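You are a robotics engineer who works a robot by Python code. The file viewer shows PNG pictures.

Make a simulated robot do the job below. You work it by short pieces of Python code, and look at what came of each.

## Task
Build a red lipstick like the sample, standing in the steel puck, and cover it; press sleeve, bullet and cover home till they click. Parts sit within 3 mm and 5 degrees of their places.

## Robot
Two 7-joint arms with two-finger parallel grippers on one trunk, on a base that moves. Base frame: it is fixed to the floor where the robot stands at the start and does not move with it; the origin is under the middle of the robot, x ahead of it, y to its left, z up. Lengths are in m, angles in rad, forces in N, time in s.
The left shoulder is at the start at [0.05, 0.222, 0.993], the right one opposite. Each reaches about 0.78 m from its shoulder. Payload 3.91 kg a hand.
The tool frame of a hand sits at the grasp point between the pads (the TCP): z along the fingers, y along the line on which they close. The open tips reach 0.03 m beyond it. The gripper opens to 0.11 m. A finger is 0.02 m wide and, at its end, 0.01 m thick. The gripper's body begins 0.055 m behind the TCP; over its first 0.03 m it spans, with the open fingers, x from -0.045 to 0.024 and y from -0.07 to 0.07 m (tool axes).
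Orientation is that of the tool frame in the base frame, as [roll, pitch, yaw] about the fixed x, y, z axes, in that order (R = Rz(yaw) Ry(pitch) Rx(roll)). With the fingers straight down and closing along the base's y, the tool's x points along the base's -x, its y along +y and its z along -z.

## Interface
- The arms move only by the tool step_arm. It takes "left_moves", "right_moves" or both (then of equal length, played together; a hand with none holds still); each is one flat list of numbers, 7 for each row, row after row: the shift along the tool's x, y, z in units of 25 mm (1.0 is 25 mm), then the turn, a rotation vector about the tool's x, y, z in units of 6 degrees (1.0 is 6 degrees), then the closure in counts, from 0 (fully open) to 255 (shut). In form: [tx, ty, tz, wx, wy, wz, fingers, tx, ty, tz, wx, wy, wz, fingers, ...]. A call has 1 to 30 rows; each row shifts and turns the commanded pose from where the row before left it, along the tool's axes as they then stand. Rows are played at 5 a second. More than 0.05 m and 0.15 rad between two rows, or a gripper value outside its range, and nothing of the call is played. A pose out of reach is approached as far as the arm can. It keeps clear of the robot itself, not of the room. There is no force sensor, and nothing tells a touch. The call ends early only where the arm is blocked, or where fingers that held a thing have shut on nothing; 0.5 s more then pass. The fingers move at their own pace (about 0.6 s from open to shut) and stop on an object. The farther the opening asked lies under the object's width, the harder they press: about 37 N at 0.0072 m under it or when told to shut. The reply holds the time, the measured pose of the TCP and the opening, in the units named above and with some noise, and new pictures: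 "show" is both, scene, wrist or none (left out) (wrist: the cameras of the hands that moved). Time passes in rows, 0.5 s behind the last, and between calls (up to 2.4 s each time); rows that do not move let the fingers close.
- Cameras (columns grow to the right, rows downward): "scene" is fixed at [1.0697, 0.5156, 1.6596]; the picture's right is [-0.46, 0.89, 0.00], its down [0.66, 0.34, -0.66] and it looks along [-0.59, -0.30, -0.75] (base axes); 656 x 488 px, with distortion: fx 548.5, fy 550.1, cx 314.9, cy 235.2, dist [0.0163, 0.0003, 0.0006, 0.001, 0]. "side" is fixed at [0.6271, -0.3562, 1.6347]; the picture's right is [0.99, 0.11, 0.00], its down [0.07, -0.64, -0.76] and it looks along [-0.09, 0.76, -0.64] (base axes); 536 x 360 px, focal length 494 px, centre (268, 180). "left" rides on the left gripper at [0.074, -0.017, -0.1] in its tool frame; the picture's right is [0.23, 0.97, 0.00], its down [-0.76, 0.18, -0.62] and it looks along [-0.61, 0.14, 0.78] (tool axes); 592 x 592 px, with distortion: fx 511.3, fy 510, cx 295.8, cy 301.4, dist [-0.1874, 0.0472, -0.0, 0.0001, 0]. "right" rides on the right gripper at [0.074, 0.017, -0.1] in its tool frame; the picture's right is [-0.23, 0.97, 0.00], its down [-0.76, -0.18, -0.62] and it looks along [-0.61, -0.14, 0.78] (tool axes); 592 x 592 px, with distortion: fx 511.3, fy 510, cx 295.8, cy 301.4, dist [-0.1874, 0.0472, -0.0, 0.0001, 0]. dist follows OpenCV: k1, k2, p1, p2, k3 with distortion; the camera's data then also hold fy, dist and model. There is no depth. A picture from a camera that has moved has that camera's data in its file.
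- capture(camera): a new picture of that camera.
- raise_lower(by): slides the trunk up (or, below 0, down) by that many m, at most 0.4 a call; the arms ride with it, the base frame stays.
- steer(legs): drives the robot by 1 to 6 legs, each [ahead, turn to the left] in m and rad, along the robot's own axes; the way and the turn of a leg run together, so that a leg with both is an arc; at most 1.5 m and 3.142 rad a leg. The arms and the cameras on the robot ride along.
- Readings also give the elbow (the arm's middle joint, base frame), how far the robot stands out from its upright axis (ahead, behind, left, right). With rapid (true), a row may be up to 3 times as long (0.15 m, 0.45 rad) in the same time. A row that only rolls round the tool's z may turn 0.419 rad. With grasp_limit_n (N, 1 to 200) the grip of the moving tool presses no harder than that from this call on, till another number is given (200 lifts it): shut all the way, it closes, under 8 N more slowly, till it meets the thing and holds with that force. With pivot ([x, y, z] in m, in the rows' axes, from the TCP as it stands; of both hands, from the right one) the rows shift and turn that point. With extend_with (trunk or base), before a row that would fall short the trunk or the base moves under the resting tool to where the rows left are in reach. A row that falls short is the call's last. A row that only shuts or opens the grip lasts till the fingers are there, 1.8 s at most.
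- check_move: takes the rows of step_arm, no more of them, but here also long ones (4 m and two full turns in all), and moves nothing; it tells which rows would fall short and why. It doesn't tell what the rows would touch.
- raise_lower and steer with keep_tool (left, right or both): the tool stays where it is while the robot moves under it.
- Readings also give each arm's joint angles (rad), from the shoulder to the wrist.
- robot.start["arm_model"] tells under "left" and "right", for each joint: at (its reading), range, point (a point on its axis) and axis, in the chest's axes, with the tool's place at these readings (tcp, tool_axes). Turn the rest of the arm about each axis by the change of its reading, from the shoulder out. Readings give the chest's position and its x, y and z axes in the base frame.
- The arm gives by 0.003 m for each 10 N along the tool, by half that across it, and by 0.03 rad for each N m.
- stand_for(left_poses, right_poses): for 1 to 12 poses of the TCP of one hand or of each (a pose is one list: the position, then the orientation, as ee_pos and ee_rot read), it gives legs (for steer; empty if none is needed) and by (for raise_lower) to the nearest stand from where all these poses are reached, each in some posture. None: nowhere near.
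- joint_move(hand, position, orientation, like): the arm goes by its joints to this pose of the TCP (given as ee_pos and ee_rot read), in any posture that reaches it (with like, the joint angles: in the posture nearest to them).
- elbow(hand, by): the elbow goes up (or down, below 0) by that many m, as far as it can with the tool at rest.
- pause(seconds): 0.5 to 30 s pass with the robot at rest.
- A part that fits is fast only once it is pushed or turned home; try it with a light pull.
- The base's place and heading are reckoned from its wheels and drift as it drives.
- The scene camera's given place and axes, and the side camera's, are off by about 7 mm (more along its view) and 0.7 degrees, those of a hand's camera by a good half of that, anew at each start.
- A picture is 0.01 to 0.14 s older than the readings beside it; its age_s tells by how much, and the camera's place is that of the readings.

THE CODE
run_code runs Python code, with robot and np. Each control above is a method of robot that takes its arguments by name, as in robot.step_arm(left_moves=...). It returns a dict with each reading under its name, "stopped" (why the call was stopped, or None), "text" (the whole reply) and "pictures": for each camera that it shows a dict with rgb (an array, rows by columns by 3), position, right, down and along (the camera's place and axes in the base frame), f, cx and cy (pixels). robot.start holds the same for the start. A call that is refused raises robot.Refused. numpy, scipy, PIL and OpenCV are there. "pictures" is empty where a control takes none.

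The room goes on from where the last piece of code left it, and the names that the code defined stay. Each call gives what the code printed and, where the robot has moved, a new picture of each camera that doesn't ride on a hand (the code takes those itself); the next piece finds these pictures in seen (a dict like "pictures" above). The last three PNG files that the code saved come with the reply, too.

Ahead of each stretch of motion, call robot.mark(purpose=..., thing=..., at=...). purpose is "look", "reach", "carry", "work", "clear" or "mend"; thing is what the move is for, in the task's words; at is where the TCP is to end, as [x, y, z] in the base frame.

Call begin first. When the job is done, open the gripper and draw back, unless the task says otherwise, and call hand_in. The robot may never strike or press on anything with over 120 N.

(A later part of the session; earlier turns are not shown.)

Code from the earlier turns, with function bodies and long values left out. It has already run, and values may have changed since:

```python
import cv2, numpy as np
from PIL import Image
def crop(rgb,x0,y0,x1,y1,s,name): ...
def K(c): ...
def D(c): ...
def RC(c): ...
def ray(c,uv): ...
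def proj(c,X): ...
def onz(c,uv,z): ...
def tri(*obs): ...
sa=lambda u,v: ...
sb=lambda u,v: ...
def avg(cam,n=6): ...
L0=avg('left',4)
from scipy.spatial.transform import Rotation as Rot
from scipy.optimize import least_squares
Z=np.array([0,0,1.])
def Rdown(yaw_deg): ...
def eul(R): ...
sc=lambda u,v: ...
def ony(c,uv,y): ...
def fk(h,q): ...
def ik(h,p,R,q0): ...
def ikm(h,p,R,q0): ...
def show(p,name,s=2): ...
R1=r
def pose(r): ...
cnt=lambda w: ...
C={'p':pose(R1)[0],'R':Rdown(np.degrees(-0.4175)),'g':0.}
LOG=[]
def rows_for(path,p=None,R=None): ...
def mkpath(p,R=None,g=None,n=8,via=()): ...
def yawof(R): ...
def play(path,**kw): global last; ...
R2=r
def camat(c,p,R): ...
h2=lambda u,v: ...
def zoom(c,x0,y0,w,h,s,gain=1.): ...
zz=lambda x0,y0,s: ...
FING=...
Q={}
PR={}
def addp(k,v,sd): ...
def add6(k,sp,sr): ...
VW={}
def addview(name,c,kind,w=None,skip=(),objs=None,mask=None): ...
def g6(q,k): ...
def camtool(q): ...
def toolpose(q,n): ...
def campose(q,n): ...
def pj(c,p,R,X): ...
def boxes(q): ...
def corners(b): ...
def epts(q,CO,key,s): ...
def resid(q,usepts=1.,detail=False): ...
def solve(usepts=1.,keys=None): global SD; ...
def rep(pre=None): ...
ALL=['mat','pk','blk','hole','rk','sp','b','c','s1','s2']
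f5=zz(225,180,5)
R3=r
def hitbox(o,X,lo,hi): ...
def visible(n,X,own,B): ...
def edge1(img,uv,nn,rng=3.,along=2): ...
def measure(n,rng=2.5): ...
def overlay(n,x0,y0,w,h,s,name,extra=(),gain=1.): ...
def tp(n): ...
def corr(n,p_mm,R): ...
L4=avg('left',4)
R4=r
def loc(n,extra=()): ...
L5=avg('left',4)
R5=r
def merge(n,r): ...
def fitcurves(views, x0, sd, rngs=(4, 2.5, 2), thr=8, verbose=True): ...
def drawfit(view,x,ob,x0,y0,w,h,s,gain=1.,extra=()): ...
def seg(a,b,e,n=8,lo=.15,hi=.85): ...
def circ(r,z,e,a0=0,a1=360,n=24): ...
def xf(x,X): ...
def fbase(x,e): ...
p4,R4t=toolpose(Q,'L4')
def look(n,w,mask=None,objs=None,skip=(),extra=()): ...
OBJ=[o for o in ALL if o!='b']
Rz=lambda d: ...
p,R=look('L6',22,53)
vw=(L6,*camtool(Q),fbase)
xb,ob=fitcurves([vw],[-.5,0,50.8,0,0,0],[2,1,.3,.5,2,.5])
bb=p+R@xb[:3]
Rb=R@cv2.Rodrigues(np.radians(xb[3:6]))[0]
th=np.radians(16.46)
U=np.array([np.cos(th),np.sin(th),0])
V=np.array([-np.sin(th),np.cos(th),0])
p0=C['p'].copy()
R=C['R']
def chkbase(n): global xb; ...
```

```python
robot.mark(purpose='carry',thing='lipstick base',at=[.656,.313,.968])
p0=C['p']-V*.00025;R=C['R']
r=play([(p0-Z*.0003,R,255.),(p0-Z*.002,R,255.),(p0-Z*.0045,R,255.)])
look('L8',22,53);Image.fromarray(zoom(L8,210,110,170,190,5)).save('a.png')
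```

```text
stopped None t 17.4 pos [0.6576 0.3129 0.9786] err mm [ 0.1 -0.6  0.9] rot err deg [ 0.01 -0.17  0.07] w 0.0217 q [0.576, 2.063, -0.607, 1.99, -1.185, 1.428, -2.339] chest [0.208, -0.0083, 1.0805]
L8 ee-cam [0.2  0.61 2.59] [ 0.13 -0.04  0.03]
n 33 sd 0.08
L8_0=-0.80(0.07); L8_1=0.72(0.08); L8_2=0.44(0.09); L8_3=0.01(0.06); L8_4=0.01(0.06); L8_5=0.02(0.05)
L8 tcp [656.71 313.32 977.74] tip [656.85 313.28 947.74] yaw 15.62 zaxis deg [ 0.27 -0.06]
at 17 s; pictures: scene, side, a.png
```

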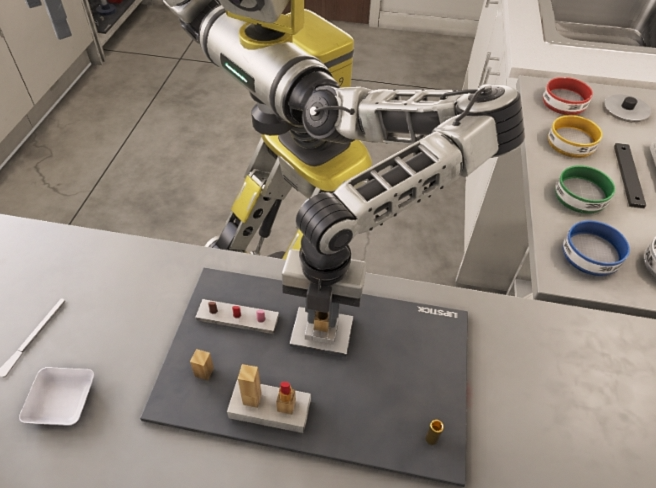

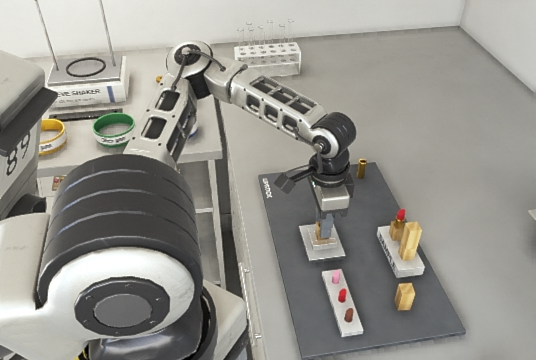

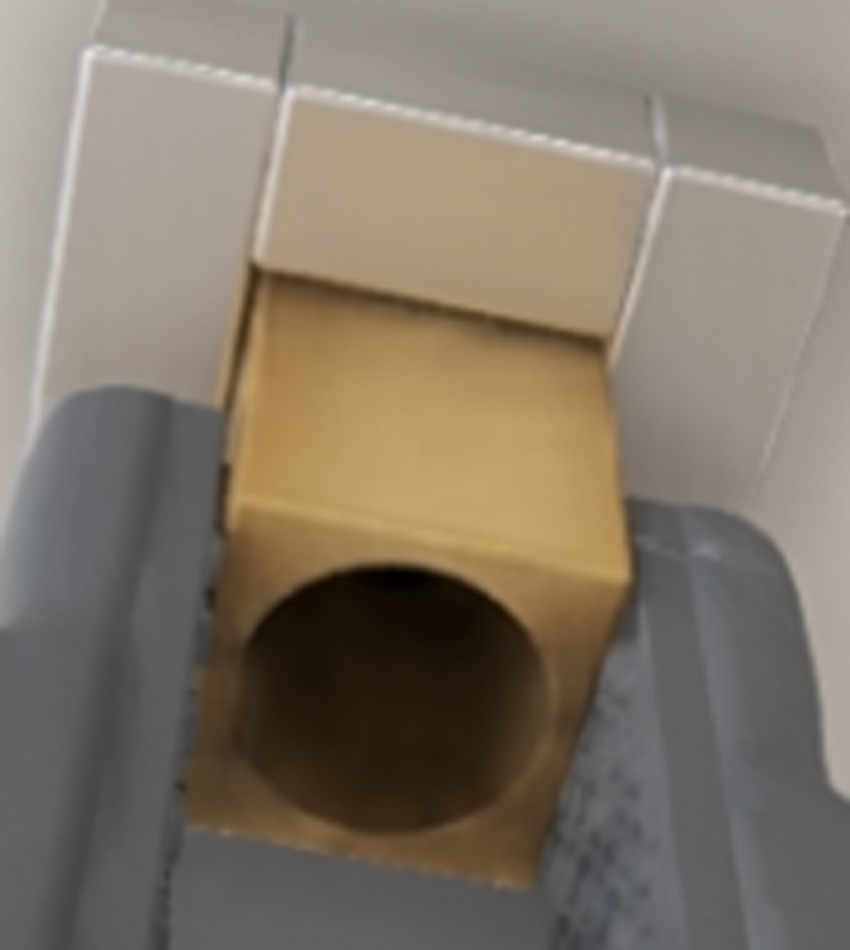

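```python
r=play(mkpath(C['p']-Z*.0108,n=4))
look('L9',22,53);a1=zoom(L9,210,110,170,190,4)
def cam_of(n): 
    p,R=campose(Q,n); return camat(VW[n]['c'],p/1e3,R)
print(tri((cam_of('S0'),zz(400,400,14)(517,362)),(cam_of('D0'),sb(496,68))))
def sil(x,pc,r,z0,z1,e,n=6,sides=(1,-1)):
    d=(pc-x[:3])@cv2.Rodrigues(np.radians(x[3:6]))[0];a=np.arctan2(d[1],d[0]);b=np.arccos(r/np.hypot(d[0],d[1]))
    return np.concatenate([seg([r*np.cos(a+s*b),r*np.sin(a+s*b),z0],[r*np.cos(a+s*b),r*np.sin(a+s*b),z1],e,n,0,1) for s in sides]),np.degrees(a)
def fsl(pc):
    def f(x,e):
        y=np.r_[x[0],x[1],Q['z0'],0,0,0];S,a=sil(y,pc,x[3],4,x[2]-4,e)
        return xf(y,np.concatenate([S,circ(x[3],0,e,a-70,a+70,7),circ(x[3],x[2],e,a+100,a+260,9)]))
    return f
vs=[(VW[n]['c'],*campose(Q,n),fsl(campose(Q,n)[0])) for n in('S0','D0')]
X,_=tri((cam_of('S0'),zz(400,400,14)(517,362)),(cam_of('D0'),sb(496,68)))
xs,ob=fitcurves(vs,[X[0]*1e3,X[1]*1e3,X[2]*1e3-Q['z0'],8.2],[3,3,5,1],rngs=(1.5,1.5),thr=5)
Image.fromarray(np.hstack([drawfit(vs[0],xs,ob[0],415,410,40,40,15),drawfit(vs[1],xs,ob[1],342,150,40,40,15)])).save('b.png')
Image.fromarray(a1).save('a.png')
# sample: sleeve top height, radius
pc=campose(Q,'L2')[0];zt=Q['z0']+Q['sp.h']+Q['b.h'];y=np.r_[Q['s2.x'],Q['s2.y'],zt,0,0,Q['s2.t']]
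c2=cam_of('L2')
def onvert(c,uv,xy):
    o,d=ray(c,uv);t=((np.array(xy)/1e3-o[:2])@d[:2])/(d[:2]@d[:2]);return (o+d*t)*1e3
s2=np.array([Q['s2.x'],Q['s2.y']]);dd=(pc[:2]-s2)/np.linalg.norm(pc[:2]-s2)
for n_,uv,xy in [('sleeve foot',f5(678,778),s2+dd*8.2),('sleeve top',f5(688,868),s2+dd*8.2),('bullet foot',f5(690,884),s2+dd*6.2),('slant low',f5(698,948),s2-U[:2]*6.2),('tip',f5(700,1077),s2+U[:2]*6.2)]:
    print(n_,onvert(c2,uv,xy)-[*xy,zt])
```

```text
stopped None t 18.4 pos [0.6581 0.313  0.9693] err mm [ 0.6 -0.5  2.4] rot err deg [ 0.01 -0.17  0.07] w 0.0217 q [0.572, 2.056, -0.634, 1.998, -1.203, 1.4, -2.334] chest [0.2078, -0.0083, 1.0806]
L9 ee-cam [ 0.96 -0.31  2.56] [ 0.08  0.05 -0.  ]
n 33 sd 0.07
L9_0=-0.98(0.06); L9_1=0.01(0.07); L9_2=0.17(0.08); L9_3=0.00(0.06); L9_4=0.01(0.06); L9_5=-0.00(0.05)
L9 tcp [656.65 313.17 968.19] tip [656.81 313.14 938.19] yaw 15.62 zaxis deg [ 0.32 -0.05]
(array([0.7382, 0.5272, 0.9514]), [np.float64(0.00012028204724866703), np.float64(0.00012028204724852359)])
fit [739.26 527.63  42.25   7.64] sd [0.17 0.14 0.4  0.12] n [25, 28] med px 0.27
sleeve foot [-0.6068  0.786   0.8585]
sleeve top [-0.4111  0.5341 17.1381]
bullet foot [-0.3989  0.5184 17.932 ]
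slant low [ 1.0101 -1.3138 28.3806]
tip [-0.5863  0.7749 38.5671]
at 18 s; pictures: scene, side, b.png, a.png
```

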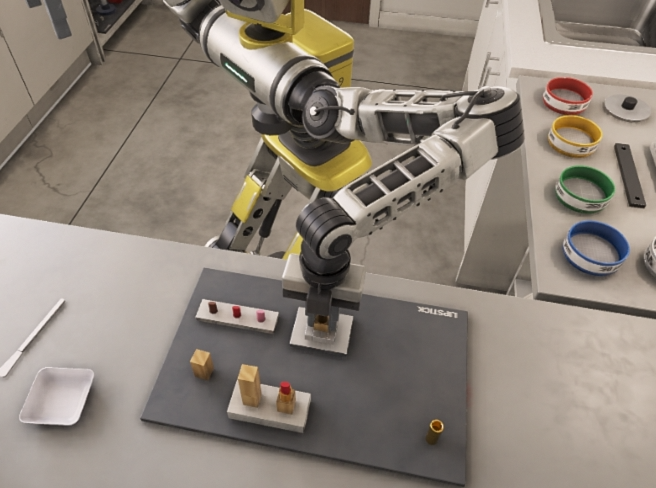

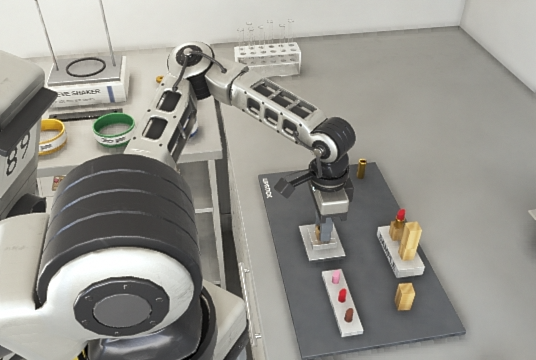

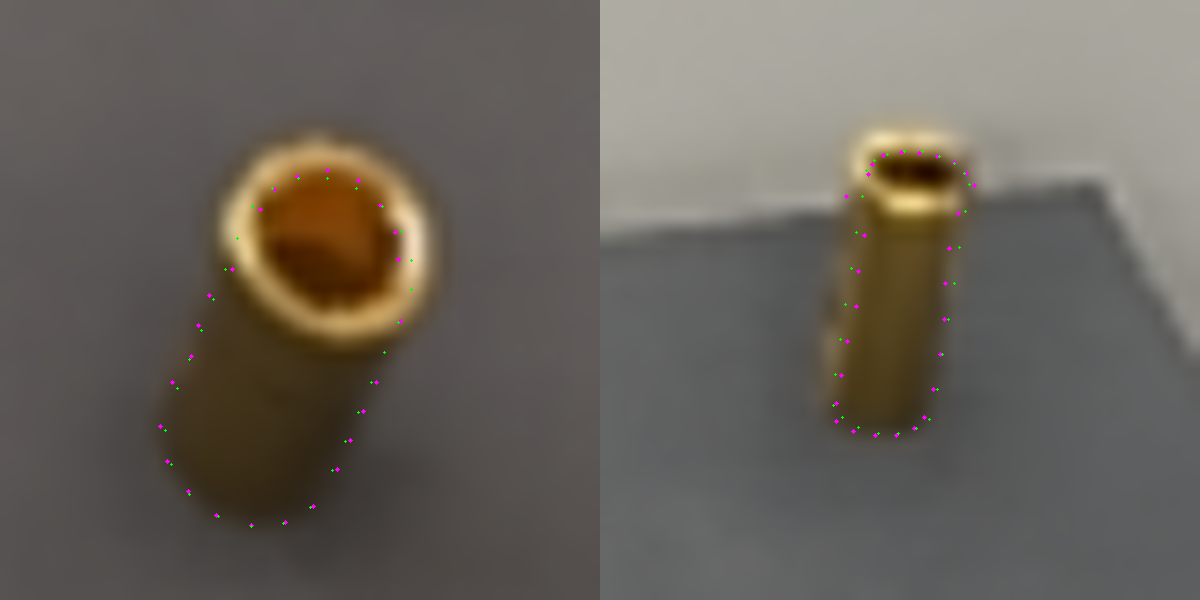

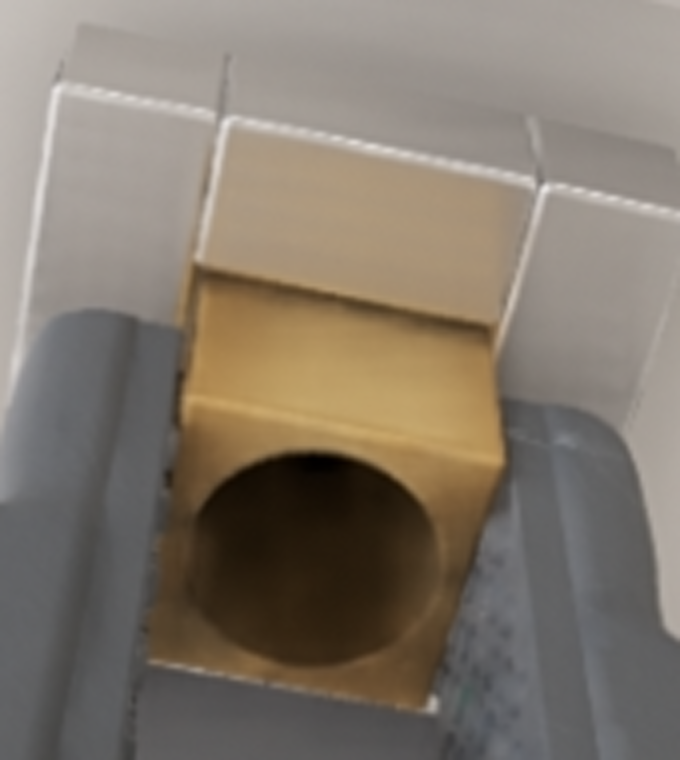

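```python
robot.mark(purpose='clear',thing='lipstick base',at=[.657,.313,.995])
r=play([(C['p'],C['R'],cnt(.036))])
for k,v in (('x',Q['pk.x']),('y',Q['pk.y']),('t',Q['pk.t'])): addp('b2.'+k,v,2)
OBJ=OBJ+['b2']
look('L10',36,extra=('b2.x','b2.y','b2.t'));rep('b2')
overlay('L10',180,80,240,230,4,'b.png')
robot.mark(purpose='reach',thing='sleeve',at=[.7386,.5274,.9694])
p=np.array([.739,.5277,.995])
r=play(mkpath(p,Rdown(31),n=14,via=[C['p']+[0,0,.05],C['p']+[0,0,.07],p+[0,0,.04]]))
c=avg('left',4);L11=c;addview('L11',c,'left',36,objs=OBJ);merge('L11',r);show(c,'left.png')
```

```text
stopped None t 19.0 pos [0.6572 0.3134 0.9679] err mm [-0.3 -0.1  1. ] rot err deg [ 0.13 -0.14  0.07] w 0.0366 q [0.572, 2.056, -0.635, 2.002, -1.204, 1.398, -2.334] chest [0.2079, -0.0083, 1.0805]
L10 ee-cam [0.64 0.76 2.08] [0.26 0.02 0.06]
n 78 sd 0.33
L10_0=-0.29(0.12); L10_1=0.01(0.07); L10_2=-0.08(0.10); L10_3=0.02(0.06); L10_4=0.10(0.14); L10_5=0.01(0.05)
L10 tcp [656.59 313.03 966.78] tip [656.68 313.03 936.79] yaw 15.6 zaxis deg [0.18 0.  ]
b2.x=658.10(0.06); b2.y=313.72(0.07); b2.t=15.20(0.21)
stopped None t 22.2 pos [0.7399 0.5274 0.9946] err mm [ 0.9 -0.3 -0.4] rot err deg [ 0.01 -0.06 -0.14] w 0.0366 q [0.183, 1.833, -0.276, 0.944, -1.309, 1.651, -2.862] chest [0.208, -0.0082, 1.0805]
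L11 ee-cam [0.57 0.37 1.29] [ 0.15  0.21 -0.02]
at 22 s; pictures: scene, side, b.png, left.png
```

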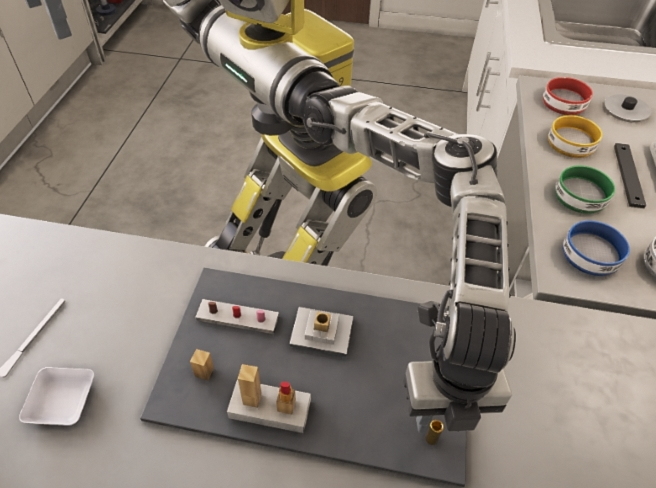

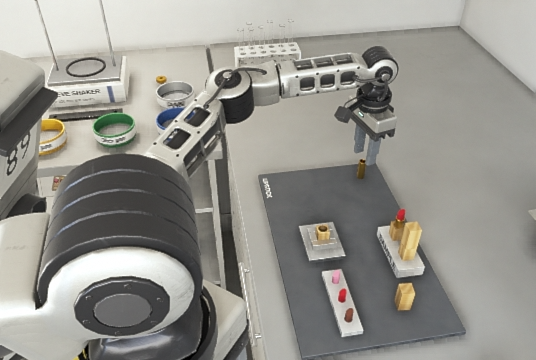

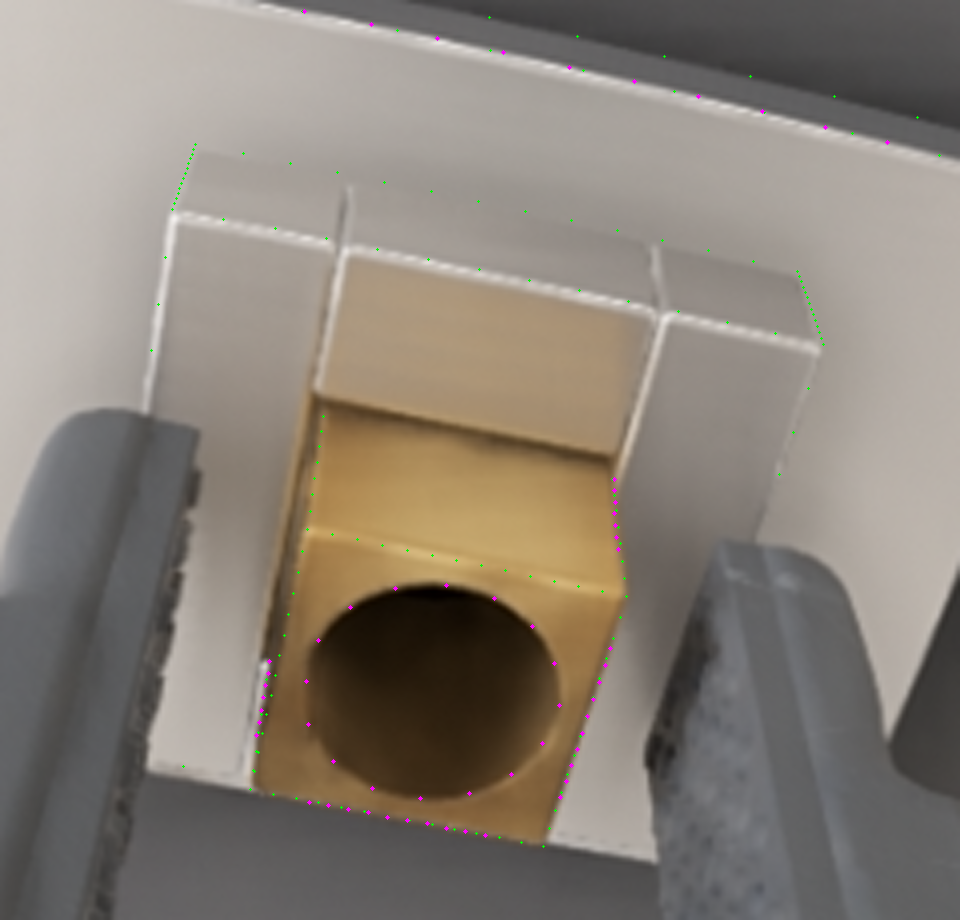

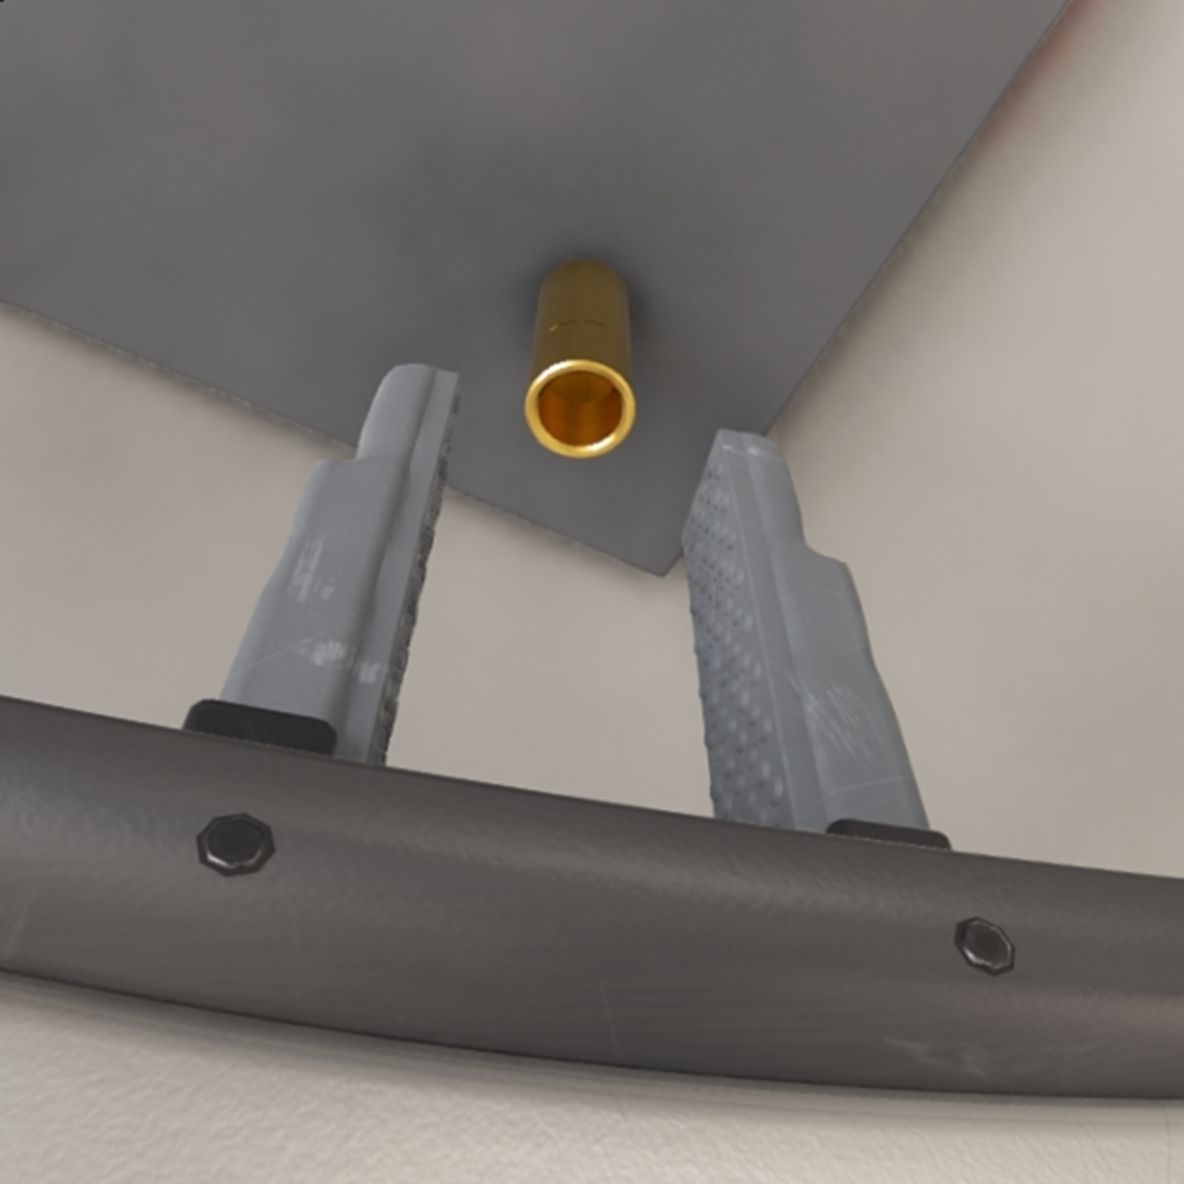

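```python
addp('bev.g',.7,.5);addp('bev.s',.3,.3);addp('bev.w',.5,.5)
GRP={'b':0,'b2':0,'c':0,'s1':0,'s2':0,'pk':1,'rk':2,'sp':2,'mat':2}
_measure=measure
def measure(n,rng=2.):
    _measure(n,rng);v=VW[n];B=boxes(Q);CO={k:corners(b) for k,b in B.items()};p,R=campose(Q,n);KK=[]
    for k,e in v['E'].items():
        kk=np.zeros((len(e[0]),3));o=k[0]
        if k[1]!='circ' and o in GRP:
            a,b=CO[o][k[1]],CO[o][k[2]];nn=np.cross(a-p,b-a);nn/=np.linalg.norm(nn);Rl=Rz(B[o][2])
            out=np.sign((((a+b)/2-CO[o].mean(0))@Rl).round(3));nl=nn@Rl
            if nl@out<0: nn=-nn;nl=-nl
            X=epts(Q,CO,k,e[0])
            if (nl*out>=-1e-6).all(): d=-nn*(abs(nl).sum()-1)
            else: d=-(Rl@out)*.29
            kk[:,GRP[o]]=((pj(v['c'],p,R,X+d)-pj(v['c'],p,R,X))*e[2]).sum(1)
        KK.append(kk)
    v['KK']=np.concatenate(KK)
def resid(q,usepts=1.,detail=False,only=None):
    CO={k:corners(b) for k,b in boxes(q).items()};out=[];det={};bev=np.array([q['bev.g'],q['bev.s'],q['bev.w']])
    for n,v in VW.items():
        p,R=campose(q,n)
        if v['E']:
            X=np.concatenate([epts(q,CO,k,e[0]) for k,e in v['E'].items()]);uv,nn,sg,wt=v['EE']
            d=((pj(v['c'],p,R,X)-uv)*nn).sum(1)-sg*q['bias.'+v['kind']]+v['KK']@bev;out.append(d*wt);det[n]=d
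    t,R=camtool(q);out.append(((pj(L0,t,R,np.array([[a*q['fw'],b*q['fy'],q['fz']] for a,b,_ in FING]))-[f[2] for f in FING])/.7).ravel());det['f']=out[-1]*.7
    out.append(np.array([(q[k]-m)/s for k,(m,s) in PR.items()]))
    return det if detail else np.concatenate(out)
for n in VW:
    if n[0]=='L':
        for i in range(3): PR[f'{n}_{i}']=(0,.5)
addview('S1',avg('scene'),'scene',objs=OBJ,skip=('mat',));addview('D1',avg('side'),'side',objs=OBJ,skip=('mat',))
for it in range(2):
    for n in VW: measure(n,3 if n=='L11' else 2)
    solve()
print('; '.join(f'{k}={v:.2f}({SD[k]:.2f})' for k,v in Q.items() if k[0]!='L'));print({k:(len(d),round(float(np.std(d)),2)) for k,d in resid(Q,detail=True).items()})
for n in ('L4','L5','L6','L7','L8','L9','L10','L11'): tp(n)
def fsl(pc):
    def f(x,e):
        y=np.r_[x[0],x[1],Q['z0'],0,0,0];S,a=sil(y,pc,x[3],4,x[2]-4,e,10)
        return xf(y,np.concatenate([S,circ(x[3],x[5],e,a-70,a+70,7),circ(x[3],x[2],e,a+90,a+270,11),circ(x[4],x[2],e,n=16)]))
    return f
vs=[(L11,*campose(Q,'L11'),fsl(campose(Q,'L11')[0]))]
X,_=tri((cam_of('S0'),zz(400,400,14)(517,362)),(cam_of('D0'),sb(496,68)),(cam_of('L11'),h2(580,409)));print(X,_)
xs,ob=fitcurves(vs,[X[0]*1e3,X[1]*1e3,X[2]*1e3-Q['z0'],8.3,6.6,1],[3,3,.5,1,1,3],rngs=(2.5,2,2),thr=5)
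Image.fromarray(drawfit(vs[0],xs,ob[0],245,120,90,120,9,1.2)).save('b.png')
```

```text
z0=906.77(0.97); mat.x=705.67(0.50); mat.y=327.19(0.40); mat.t=16.41(0.10); mat.a=139.71(0.38); mat.b=229.24(0.44); pk.x=657.64(0.42); pk.y=313.08(0.30); pk.t=16.43(0.10); pk.a=35.10(0.10); pk.b=45.16(0.11); pk.h=9.52(0.23); rk.x=697.34(0.52); rk.y=178.45(0.30); rk.t=16.49(0.12); rk.a=18.27(0.18); rk.b=65.30(0.12); rk.h=10.35(0.39); sp.x=806.53(0.54); sp.y=304.80(0.39); sp.t=16.42(0.27); sp.a=25.26(0.23); sp.b=55.34(0.14); sp.h=21.64(0.19); b.x=770.61(0.52); b.y=231.00(0.32); b.t=24.72(0.17); b.a=11.03(0.03); b.h=32.01(0.14); c.x=803.02(0.58); c.y=186.57(0.35); c.t=10.53(0.17); c.a=11.05(0.03); c.h=45.88(0.14); s1.x=813.78(0.54); s1.y=280.78(0.38); s1.t=16.37(0.28); s2.x=799.59(0.53); s2.y=328.97(0.40); s2.t=15.69(0.52); pk.bh=13.98(0.14); pk.ba=23.50(3.00); pk.ha=11.57(0.05); b.r=8.83(0.03); fw=9.52(0.13); fz=30.01(0.49); fy=55.11(0.29); cam0=1.66(0.46); cam1=1.83(0.23); cam2=-0.20(0.85); cam3=0.12(0.05); cam4=-0.06(0.07); cam5=-0.04(0.09); bias.left=0.03(0.03); bias.scene=0.08(0.03); bias.side=0.07(0.03); scene0=14.27(1.89); scene1=0.09(1.46); scene2=10.97(1.75); scene3=0.45(0.10); scene4=0.28(0.13); scene5=0.36(0.10); side0=4.32(1.92); side1=6.72(1.60); side2=-2.40(2.06); side3=-0.52(0.11); side4=-0.03(0.11); side5=0.15(0.11); b2.x=658.29(0.44); b2.y=313.49(0.30); b2.t=15.63(0.26); bev.g=0.45(0.10); bev.s=0.18(0.28); bev.w=1.04(0.42)
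{'L1': (184, 0.26), 'L2': (262, 0.24), 'S0': (146, 0.25), 'D0': (129, 0.19), 'L3': (146, 0.13), 'L4': (78, 0.12), 'L5': (34, 0.08), 'L6': (34, 0.08), 'L7': (34, 0.11), 'L8': (33, 0.08), 'L9': (33, 0.07), 'L10': (78, 0.27), 'L11': (1, 0.0), 'S1': (82, 0.24), 'D1': (77, 0.31), 'f': (8, 0.19)}
L4 tcp [770.21 230.19 957.45] tip [770.32 230.17 927.45] yaw 24.67 zaxis deg [ 0.19 -0.05]
L5 tcp [656.94 314.03 985.91] tip [657.09 313.93 955.91] yaw 16.62 zaxis deg [ 0.29 -0.18]
L6 tcp [657.03 313.03 982.2 ] tip [657.34 313.08 952.2 ] yaw 15.63 zaxis deg [0.59 0.1 ]
L7 tcp [656.34 312.97 982.33] tip [656.53 312.93 952.33] yaw 15.64 zaxis deg [ 0.36 -0.07]
L8 tcp [657.06 313.14 977.78] tip [657.21 313.11 947.78] yaw 15.61 zaxis deg [ 0.28 -0.07]
L9 tcp [657.   312.99 968.23] tip [657.17 312.96 938.23] yaw 15.61 zaxis deg [ 0.32 -0.05]
L10 tcp [656.88 312.9  966.89] tip [657.   312.88 936.89] yaw 15.59 zaxis deg [ 0.24 -0.04]
L11 tcp [739.77 527.26 994.06] tip [739.86 527.23 964.06] yaw 30.87 zaxis deg [ 0.17 -0.07]
[0.7386 0.5266 0.9516] [np.float64(0.00021594043866564122), np.float64(4.463655704902235e-05), np.float64(0.00022511184325512434)]
fit [738.62 526.3   44.89   8.51   6.69   0.6 ] sd [0.19 0.17 0.49 0.04 0.04 0.68] n [49] med px 0.18
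at 22 s; pictures: b.png
```

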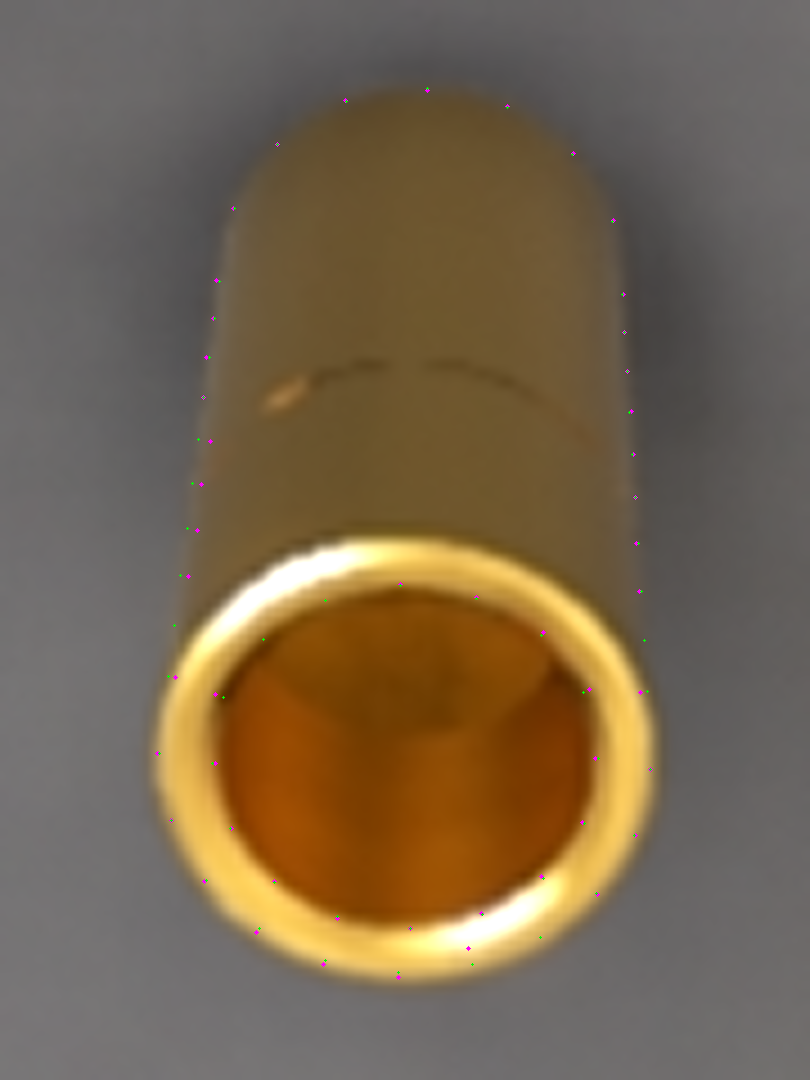

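```python
p,R=corr('L11',[xs[0],xs[1],970.2],Rdown(31))
robot.mark(purpose='reach',thing='sleeve',at=[.7386,.5263,.9702])
r=play(mkpath(p,R,cnt(.027),n=5)+[(p,R,cnt(.027)),(p,R,255.)],grasp_limit_n=35)
c=avg('left',4);L12=c;addview('L12',c,'left',17,objs=OBJ);merge('L12',r);p12,R12=tp('L12')
SL=dict(r=xs[3],ri=xs[4],h=xs[2],b=xs[5])
tcam,Rcam=camtool(Q)
def fslh(x,e):
    y=np.r_[x[:5],0];S,a=sil(y,tcam,SL['r'],-3,-26,e,10)
    return xf(y,np.concatenate([S,circ(SL['r'],-SL['b'],e,a-70,a+70,11),circ(SL['r'],-SL['h'],e,130,230,9),circ(SL['ri'],-SL['h'],e,n=20)]))
ex=R12.T@(np.array([xs[0],xs[1],Q['z0']])-p12);print('expected',ex)
vw=(L12,tcam,Rcam,fslh);xh,ob=fitcurves([vw],[ex[0],0,ex[2],0,0],[2,1,1,.5,2],rngs=(3,2,2),thr=5)
Image.fromarray(drawfit(vw,xh,ob[0],230,125,130,160,6,1.2)).save('a.png')
```

```text
stopped None t 23.9 pos [0.7388 0.5267 0.9698] err mm [ 1.  -0.  -1.3] rot err deg [-0.35  0.13  0.25] w 0.0159 q [0.241, 1.805, -0.365, 0.977, -1.314, 1.607, -2.838] chest [0.208, -0.0082, 1.0805]
L12 ee-cam [ 0.08 -0.35  0.57] [-0.08  0.11  0.04]
L12 tcp [738.76 526.88 969.51] tip [738.64 526.75 939.52] yaw 31.36 zaxis deg [-0.24 -0.25]
expected [ 0.062  -0.3228 62.7497]
fit [ 0.66  0.46 61.95 -0.8  -0.56] sd [0.13 0.05 0.34 0.08 0.17] n [52] med px 0.18
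at 24 s; pictures: scene, side, a.png
```

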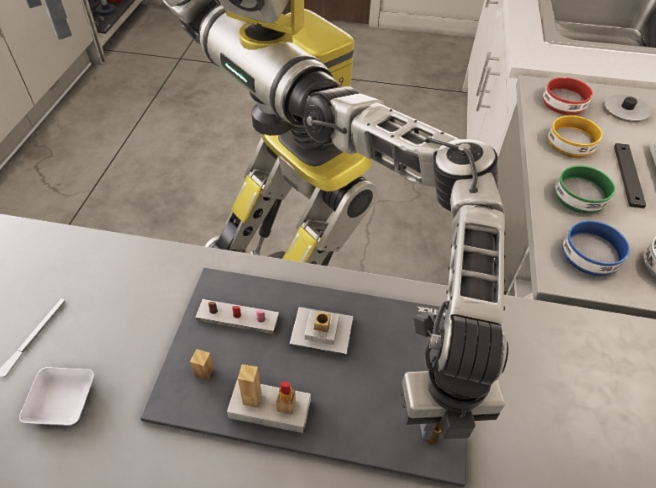

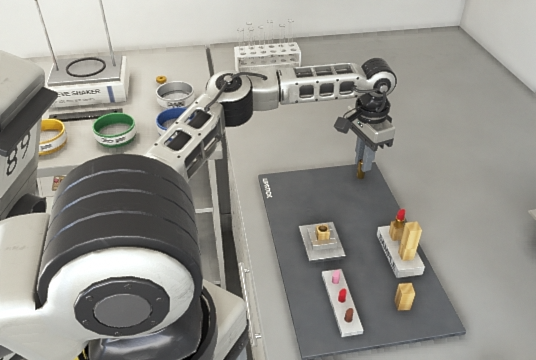

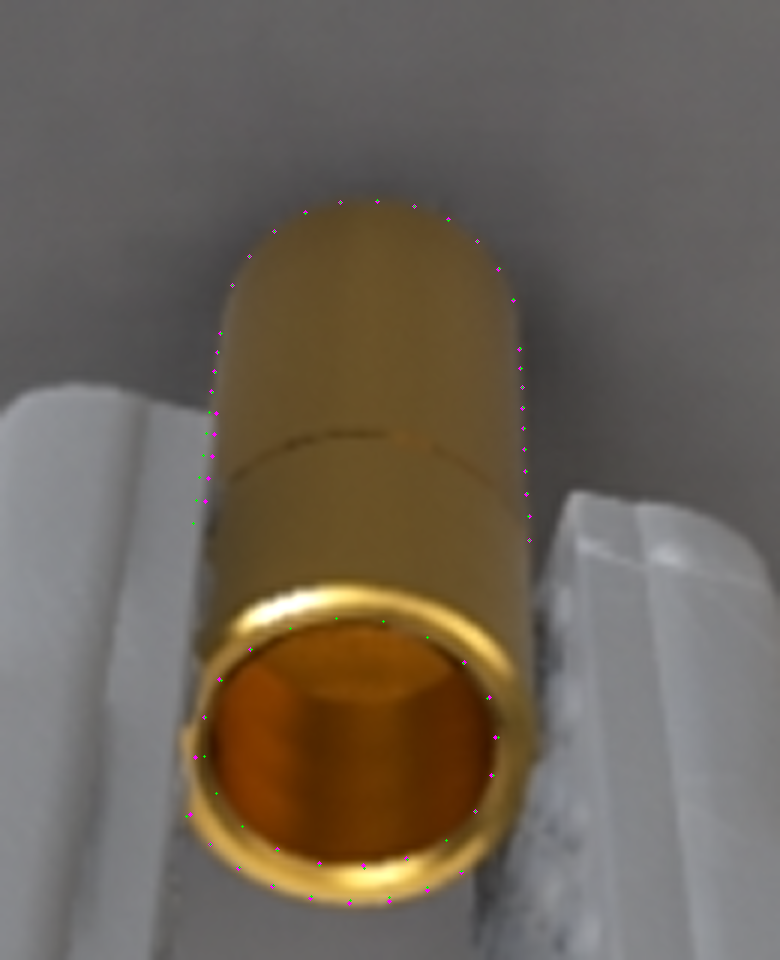

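```python
robot.mark(purpose='carry',thing='sleeve',at=[.6583,.3135,1.015])
p=np.array([Q['b2.x']+1.2,Q['b2.y']+.4,1015.5])/1e3
r=play(mkpath(p,Rdown(31),n=14,via=[C['p']+[0,0,.07],p+[0,0,.035]]))
def chksl(n,mask=65,fit=True):
    global xh
    p,R=look(n,17,mask);c=globals()[n]
    vw=(c,tcam,Rcam,fslh);x,ob=fitcurves([vw],xh,[1,1,.5,.5,1],rngs=(2,1.5),thr=5)
    if fit: xh=x
    bb=p+R@xh[:3];Rb=R@cv2.Rodrigues(np.radians(np.r_[xh[3:5],0]))[0];zt=Q['z0']+Q['pk.h']+Q['b.h'];d=bb-[Q['b2.x'],Q['b2.y'],zt]
    print('bottom',bb,'off',d,'tilt',np.degrees(Rb[:2,2]))
    bore=(circ(Q['b.r'],zt,0,n=48)+[Q['b2.x'],Q['b2.y'],0]-p)@R
    Image.fromarray(drawfit(vw,xh,ob[0],220,105,150,180,6,1.2,extra=[bore])).save('a.png')
    return d,Rb
d,Rb=chksl('L13')
```

```text
stopped None t 27.0 pos [0.6599 0.313  1.0157] err mm [ 0.4 -0.9  0.2] rot err deg [-0.07  0.29 -0.08] w 0.0159 q [0.524, 2.093, -0.475, 1.927, -1.114, 1.518, -2.096] chest [0.2072, -0.0081, 1.0834]
L13 ee-cam [-0.91  0.08  0.23] [-0.1   0.13 -0.04]
n 63 sd 0.31
L13_0=0.10(0.07); L13_1=-0.15(0.09); L13_2=0.21(0.10); L13_3=-0.02(0.05); L13_4=0.03(0.04); L13_5=0.02(0.03)
L13 tcp [ 660.46  312.81 1015.79] tip [660.32 312.79 985.79] yaw 30.95 zaxis deg [-0.26 -0.04]
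fit [ 0.68  0.46 62.17 -0.77 -0.34] sd [0.13 0.06 0.33 0.09 0.17] n [46] med px 0.21
bottom [659.3656 312.8139 953.6287] off [ 1.0805 -0.6802  5.3286] tilt [-0.3635  0.8002]
at 27 s; pictures: scene, side, a.png
```

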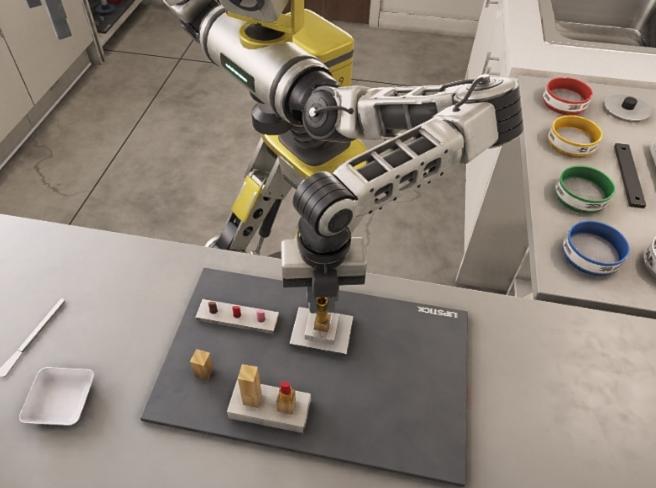

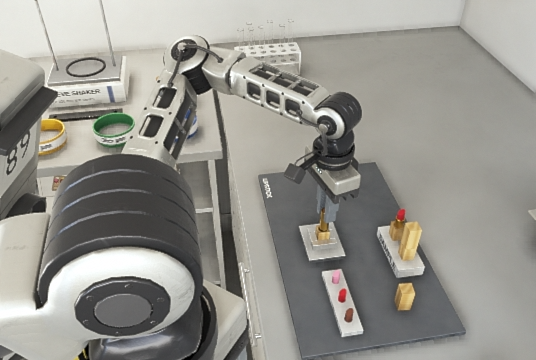

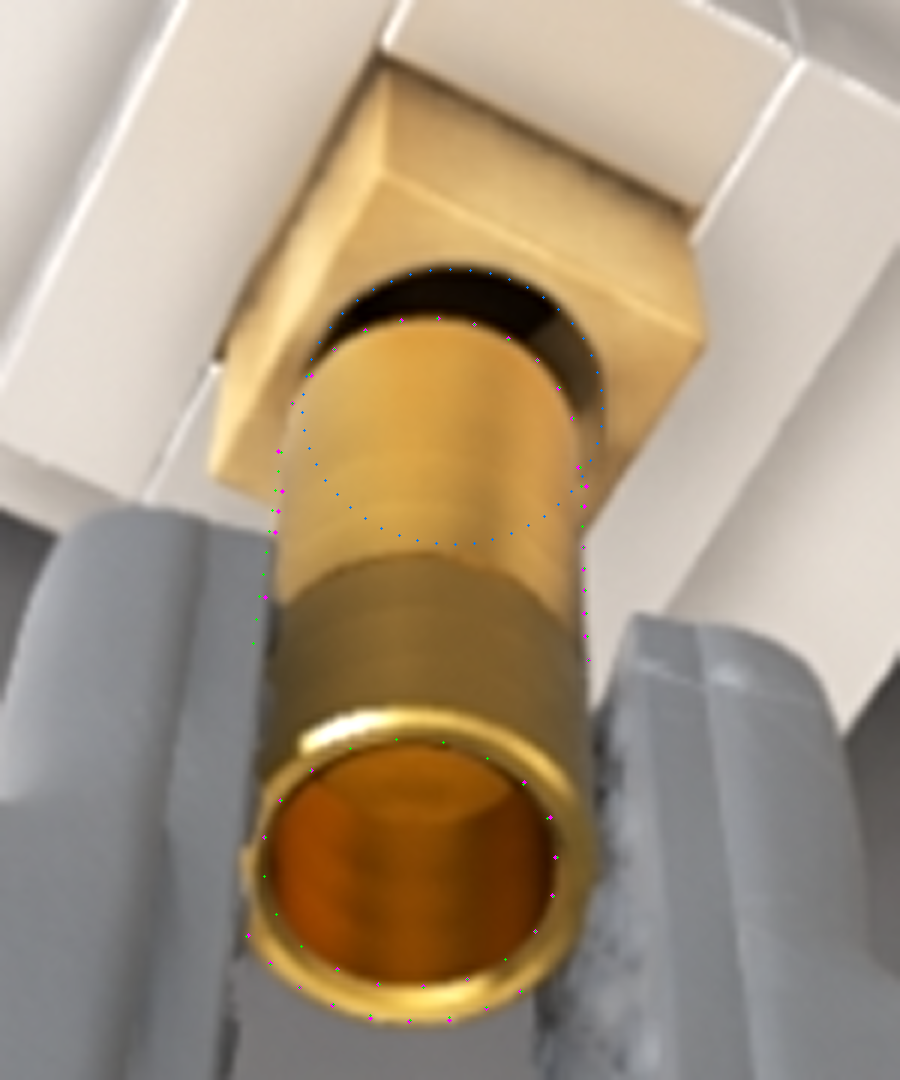

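```python
def adjust(dmm,tilt=(0,0),L=60,dyaw=0):
    a=np.array([np.radians(tilt[0]),np.radians(tilt[1]),-1]);dR=Rz(dyaw)@Rot.from_rotvec(np.cross(a,-Z)).as_matrix()
    piv=C['p']+C['R'][:,2]*L/1e3;R=dR@C['R'];return piv-R[:,2]*L/1e3+np.array(dmm)/1e3,R
p,R=adjust([-1.5,.4,-4.0],(-.25,.55),62)
r=play(mkpath(p,R,n=3))
d,Rb=chksl('L14')
```

```text
stopped None t 27.9 pos [0.6578 0.3139 1.0122] err mm [ 0.1 -1.   0.7] rot err deg [ 0.21  0.31 -0.2 ] w 0.0159 q [0.552, 2.101, -0.513, 1.941, -1.112, 1.501, -2.105] chest [0.2071, -0.0082, 1.0834]
L14 ee-cam [ 0.35 -0.83  0.3 ] [ 0.03  0.11 -0.19]
n 57 sd 0.37
L14_0=-0.26(0.07); L14_1=0.10(0.10); L14_2=0.02(0.10); L14_3=-0.03(0.06); L14_4=0.02(0.04); L14_5=0.06(0.03)
L14 tcp [ 657.36  314.41 1012.07] tip [657.35 314.21 982.07] yaw 30.95 zaxis deg [-0.03 -0.39]
fit [ 0.63  0.38 62.13 -0.68 -0.41] sd [0.12 0.04 0.28 0.07 0.17] n [46] med px 0.14
bottom [656.5965 313.9914 949.9445] off [-1.6885  0.4973  1.6443] tilt [-0.0209  0.4072]
at 28 s; pictures: scene, side, a.png
```

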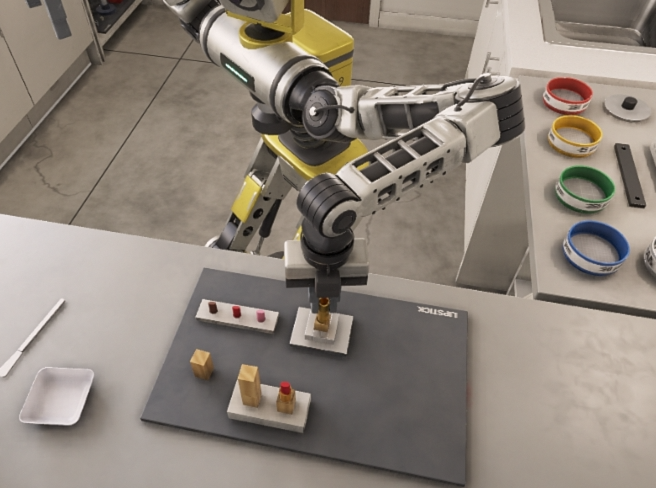

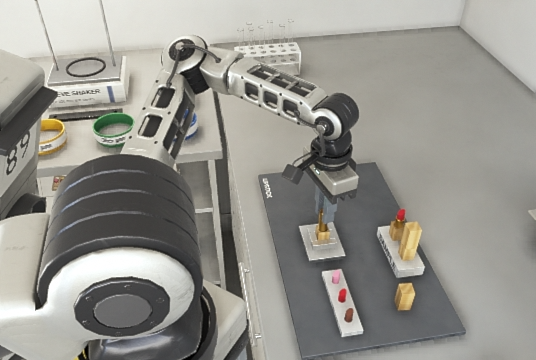

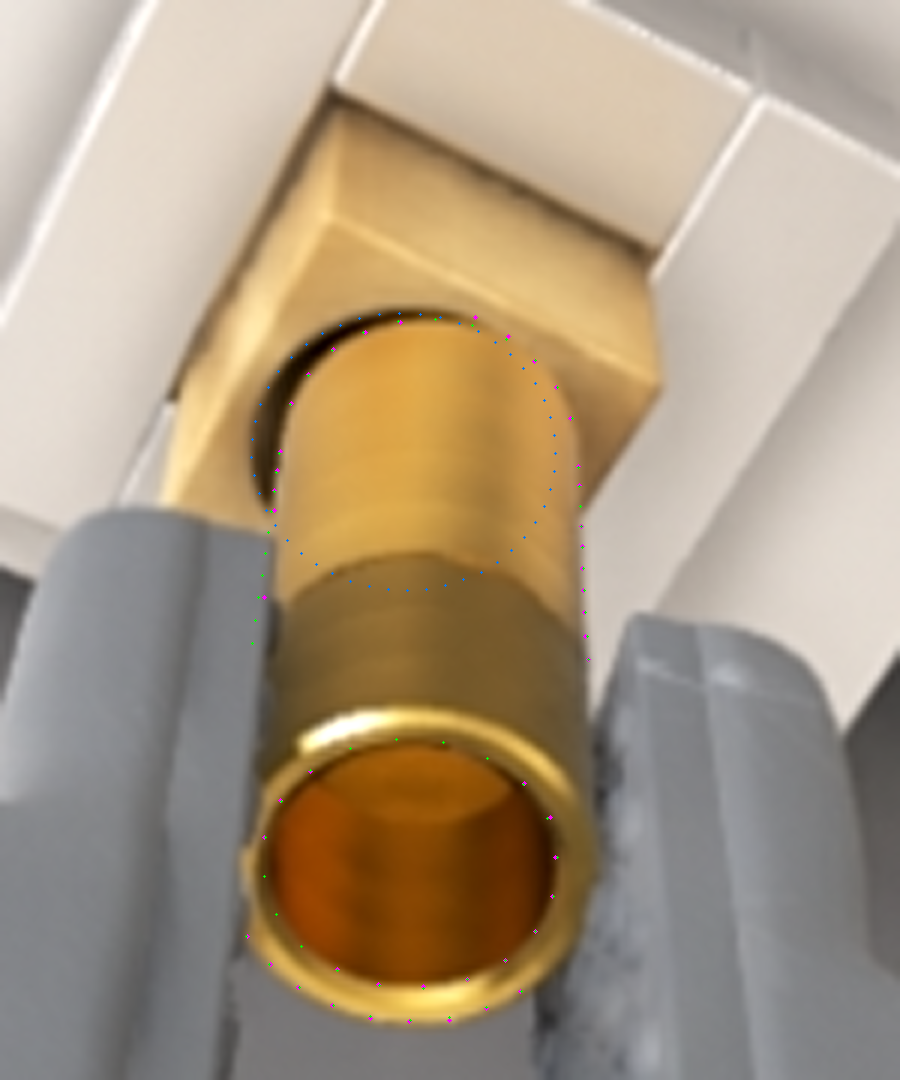

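```python
c=avg('left',4);print(c['position'],L14['position'],c['age_s'],np.abs(c['rgbf']-L14['rgbf']).mean())
last=robot.pause(seconds=0.5);print(last['time'],last['left_ee_pos'],last['left_ee_rot'],last['left_joint angles'])
d,Rb=chksl('L15')
for Cc,rr in LOG:
    p,R,_=fk('left',rr['left_joint angles']);A=np.array(rr['chest axes']).T;print(rr['time'],((A@p+rr['chest position']-Cc['p'])*1e3).round(1),((np.array(rr['left_ee_pos'])-Cc['p'])*1e3).round(1),rr['chest position'],rr['chest axes'][2],rr['robot x, y, heading'])
```

```text
[0.6032 0.2633 1.1124] [0.6032 0.2633 1.1124] 0.041 5.9314713
28.4 [0.6579, 0.314, 1.0124] [-3.135, -0.004, -2.604] [0.552, 2.101, -0.513, 1.941, -1.112, 1.501, -2.105]
L15 ee-cam [ 0.34 -0.74  0.29] [-0.07  0.07 -0.2 ]
n 60 sd 0.32
L15_0=-0.29(0.07); L15_1=0.22(0.09); L15_2=-0.01(0.10); L15_3=-0.01(0.05); L15_4=0.04(0.04); L15_5=0.06(0.03)
L15 tcp [ 657.44  314.6  1012.25] tip [657.44 314.37 982.25] yaw 30.96 zaxis deg [-0.01 -0.42]
fit [ 0.61  0.38 62.14 -0.69 -0.44] sd [0.12 0.04 0.29 0.08 0.16] n [49] med px 0.17
bottom [656.7082 314.1496 950.1066] off [-1.5768  0.6554  1.8065] tilt [0.0151 0.3914]
7.3 [0.7 0.1 0.6] [-0.2  0.   0.3] [0.2083, -0.0084, 1.0837] [0.0, 0.0, 1.0] [0.2062, -0.0056, -0.415]
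9.5 [ 0.2 -0.2  0.7] [ 1.   0.  -0.4] [0.2083, -0.0083, 1.0837] [0.0, 0.0, 1.0] [0.2062, -0.0056, -0.415]
11.9 [-0.7 -0.9  1.6] [-0.4 -2.1  0.8] [0.2083, -0.0083, 1.0837] [0.0, 0.0, 1.0] [0.2062, -0.0056, -0.415]
14.7 [-0.2 -1.   1.8] [-1.7  0.1  1. ] [0.2087, -0.0081, 1.0831] [0.0, 0.0, 1.0] [0.2062, -0.0056, -0.415]
15.8 [-1.   0.6  4.4] [-0.5 -1.1  4. ] [0.2076, -0.0074, 1.0826] [-0.0008, -0.0005, 1.0] [0.2062, -0.0056, -0.415]
16.5 [-1.2 -1.  -1.1] [-1.3 -0.7  1.3] [0.208, -0.0082, 1.0805] [0.0, 0.0, 1.0] [0.2062, -0.0056, -0.415]
17.4 [-0.7 -0.7 -1.1] [ 0.1 -0.6  0.9] [0.208, -0.0083, 1.0805] [0.0, 0.0, 1.0] [0.2062, -0.0056, -0.415]
18.4 [-0.5 -0.1 -0.5] [ 0.6 -0.5  2.4] [0.2078, -0.0083, 1.0806] [-0.0002, -0.0001, 1.0] [0.2062, -0.0056, -0.415]
19.0 [-1.  -0.9 -1.4] [-0.3 -0.1  1. ] [0.2079, -0.0083, 1.0805] [0.0, 0.0, 1.0] [0.2062, -0.0056, -0.415]
22.2 [-0.1  0.2 -1.8] [ 0.9 -0.3 -0.4] [0.208, -0.0082, 1.0805] [0.0, 0.0, 1.0] [0.2062, -0.0056, -0.415]
23.9 [ 1.  -0.4 -1.9] [ 1.  -0.  -1.3] [0.208, -0.0082, 1.0805] [0.0, 0.0, 1.0] [0.2062, -0.0056, -0.415]
27.0 [-0.1 -0.8  1.2] [ 0.4 -0.9  0.2] [0.2072, -0.0081, 1.0834] [0.0001, 0.0001, 1.0] [0.2062, -0.0056, -0.415]
27.9 [-1.7 -0.2  1.6] [ 0.1 -1.   0.7] [0.2071, -0.0082, 1.0834] [0.0, 0.0, 1.0] [0.2062, -0.0056, -0.415]
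at 28 s; pictures: scene, side, a.png
```

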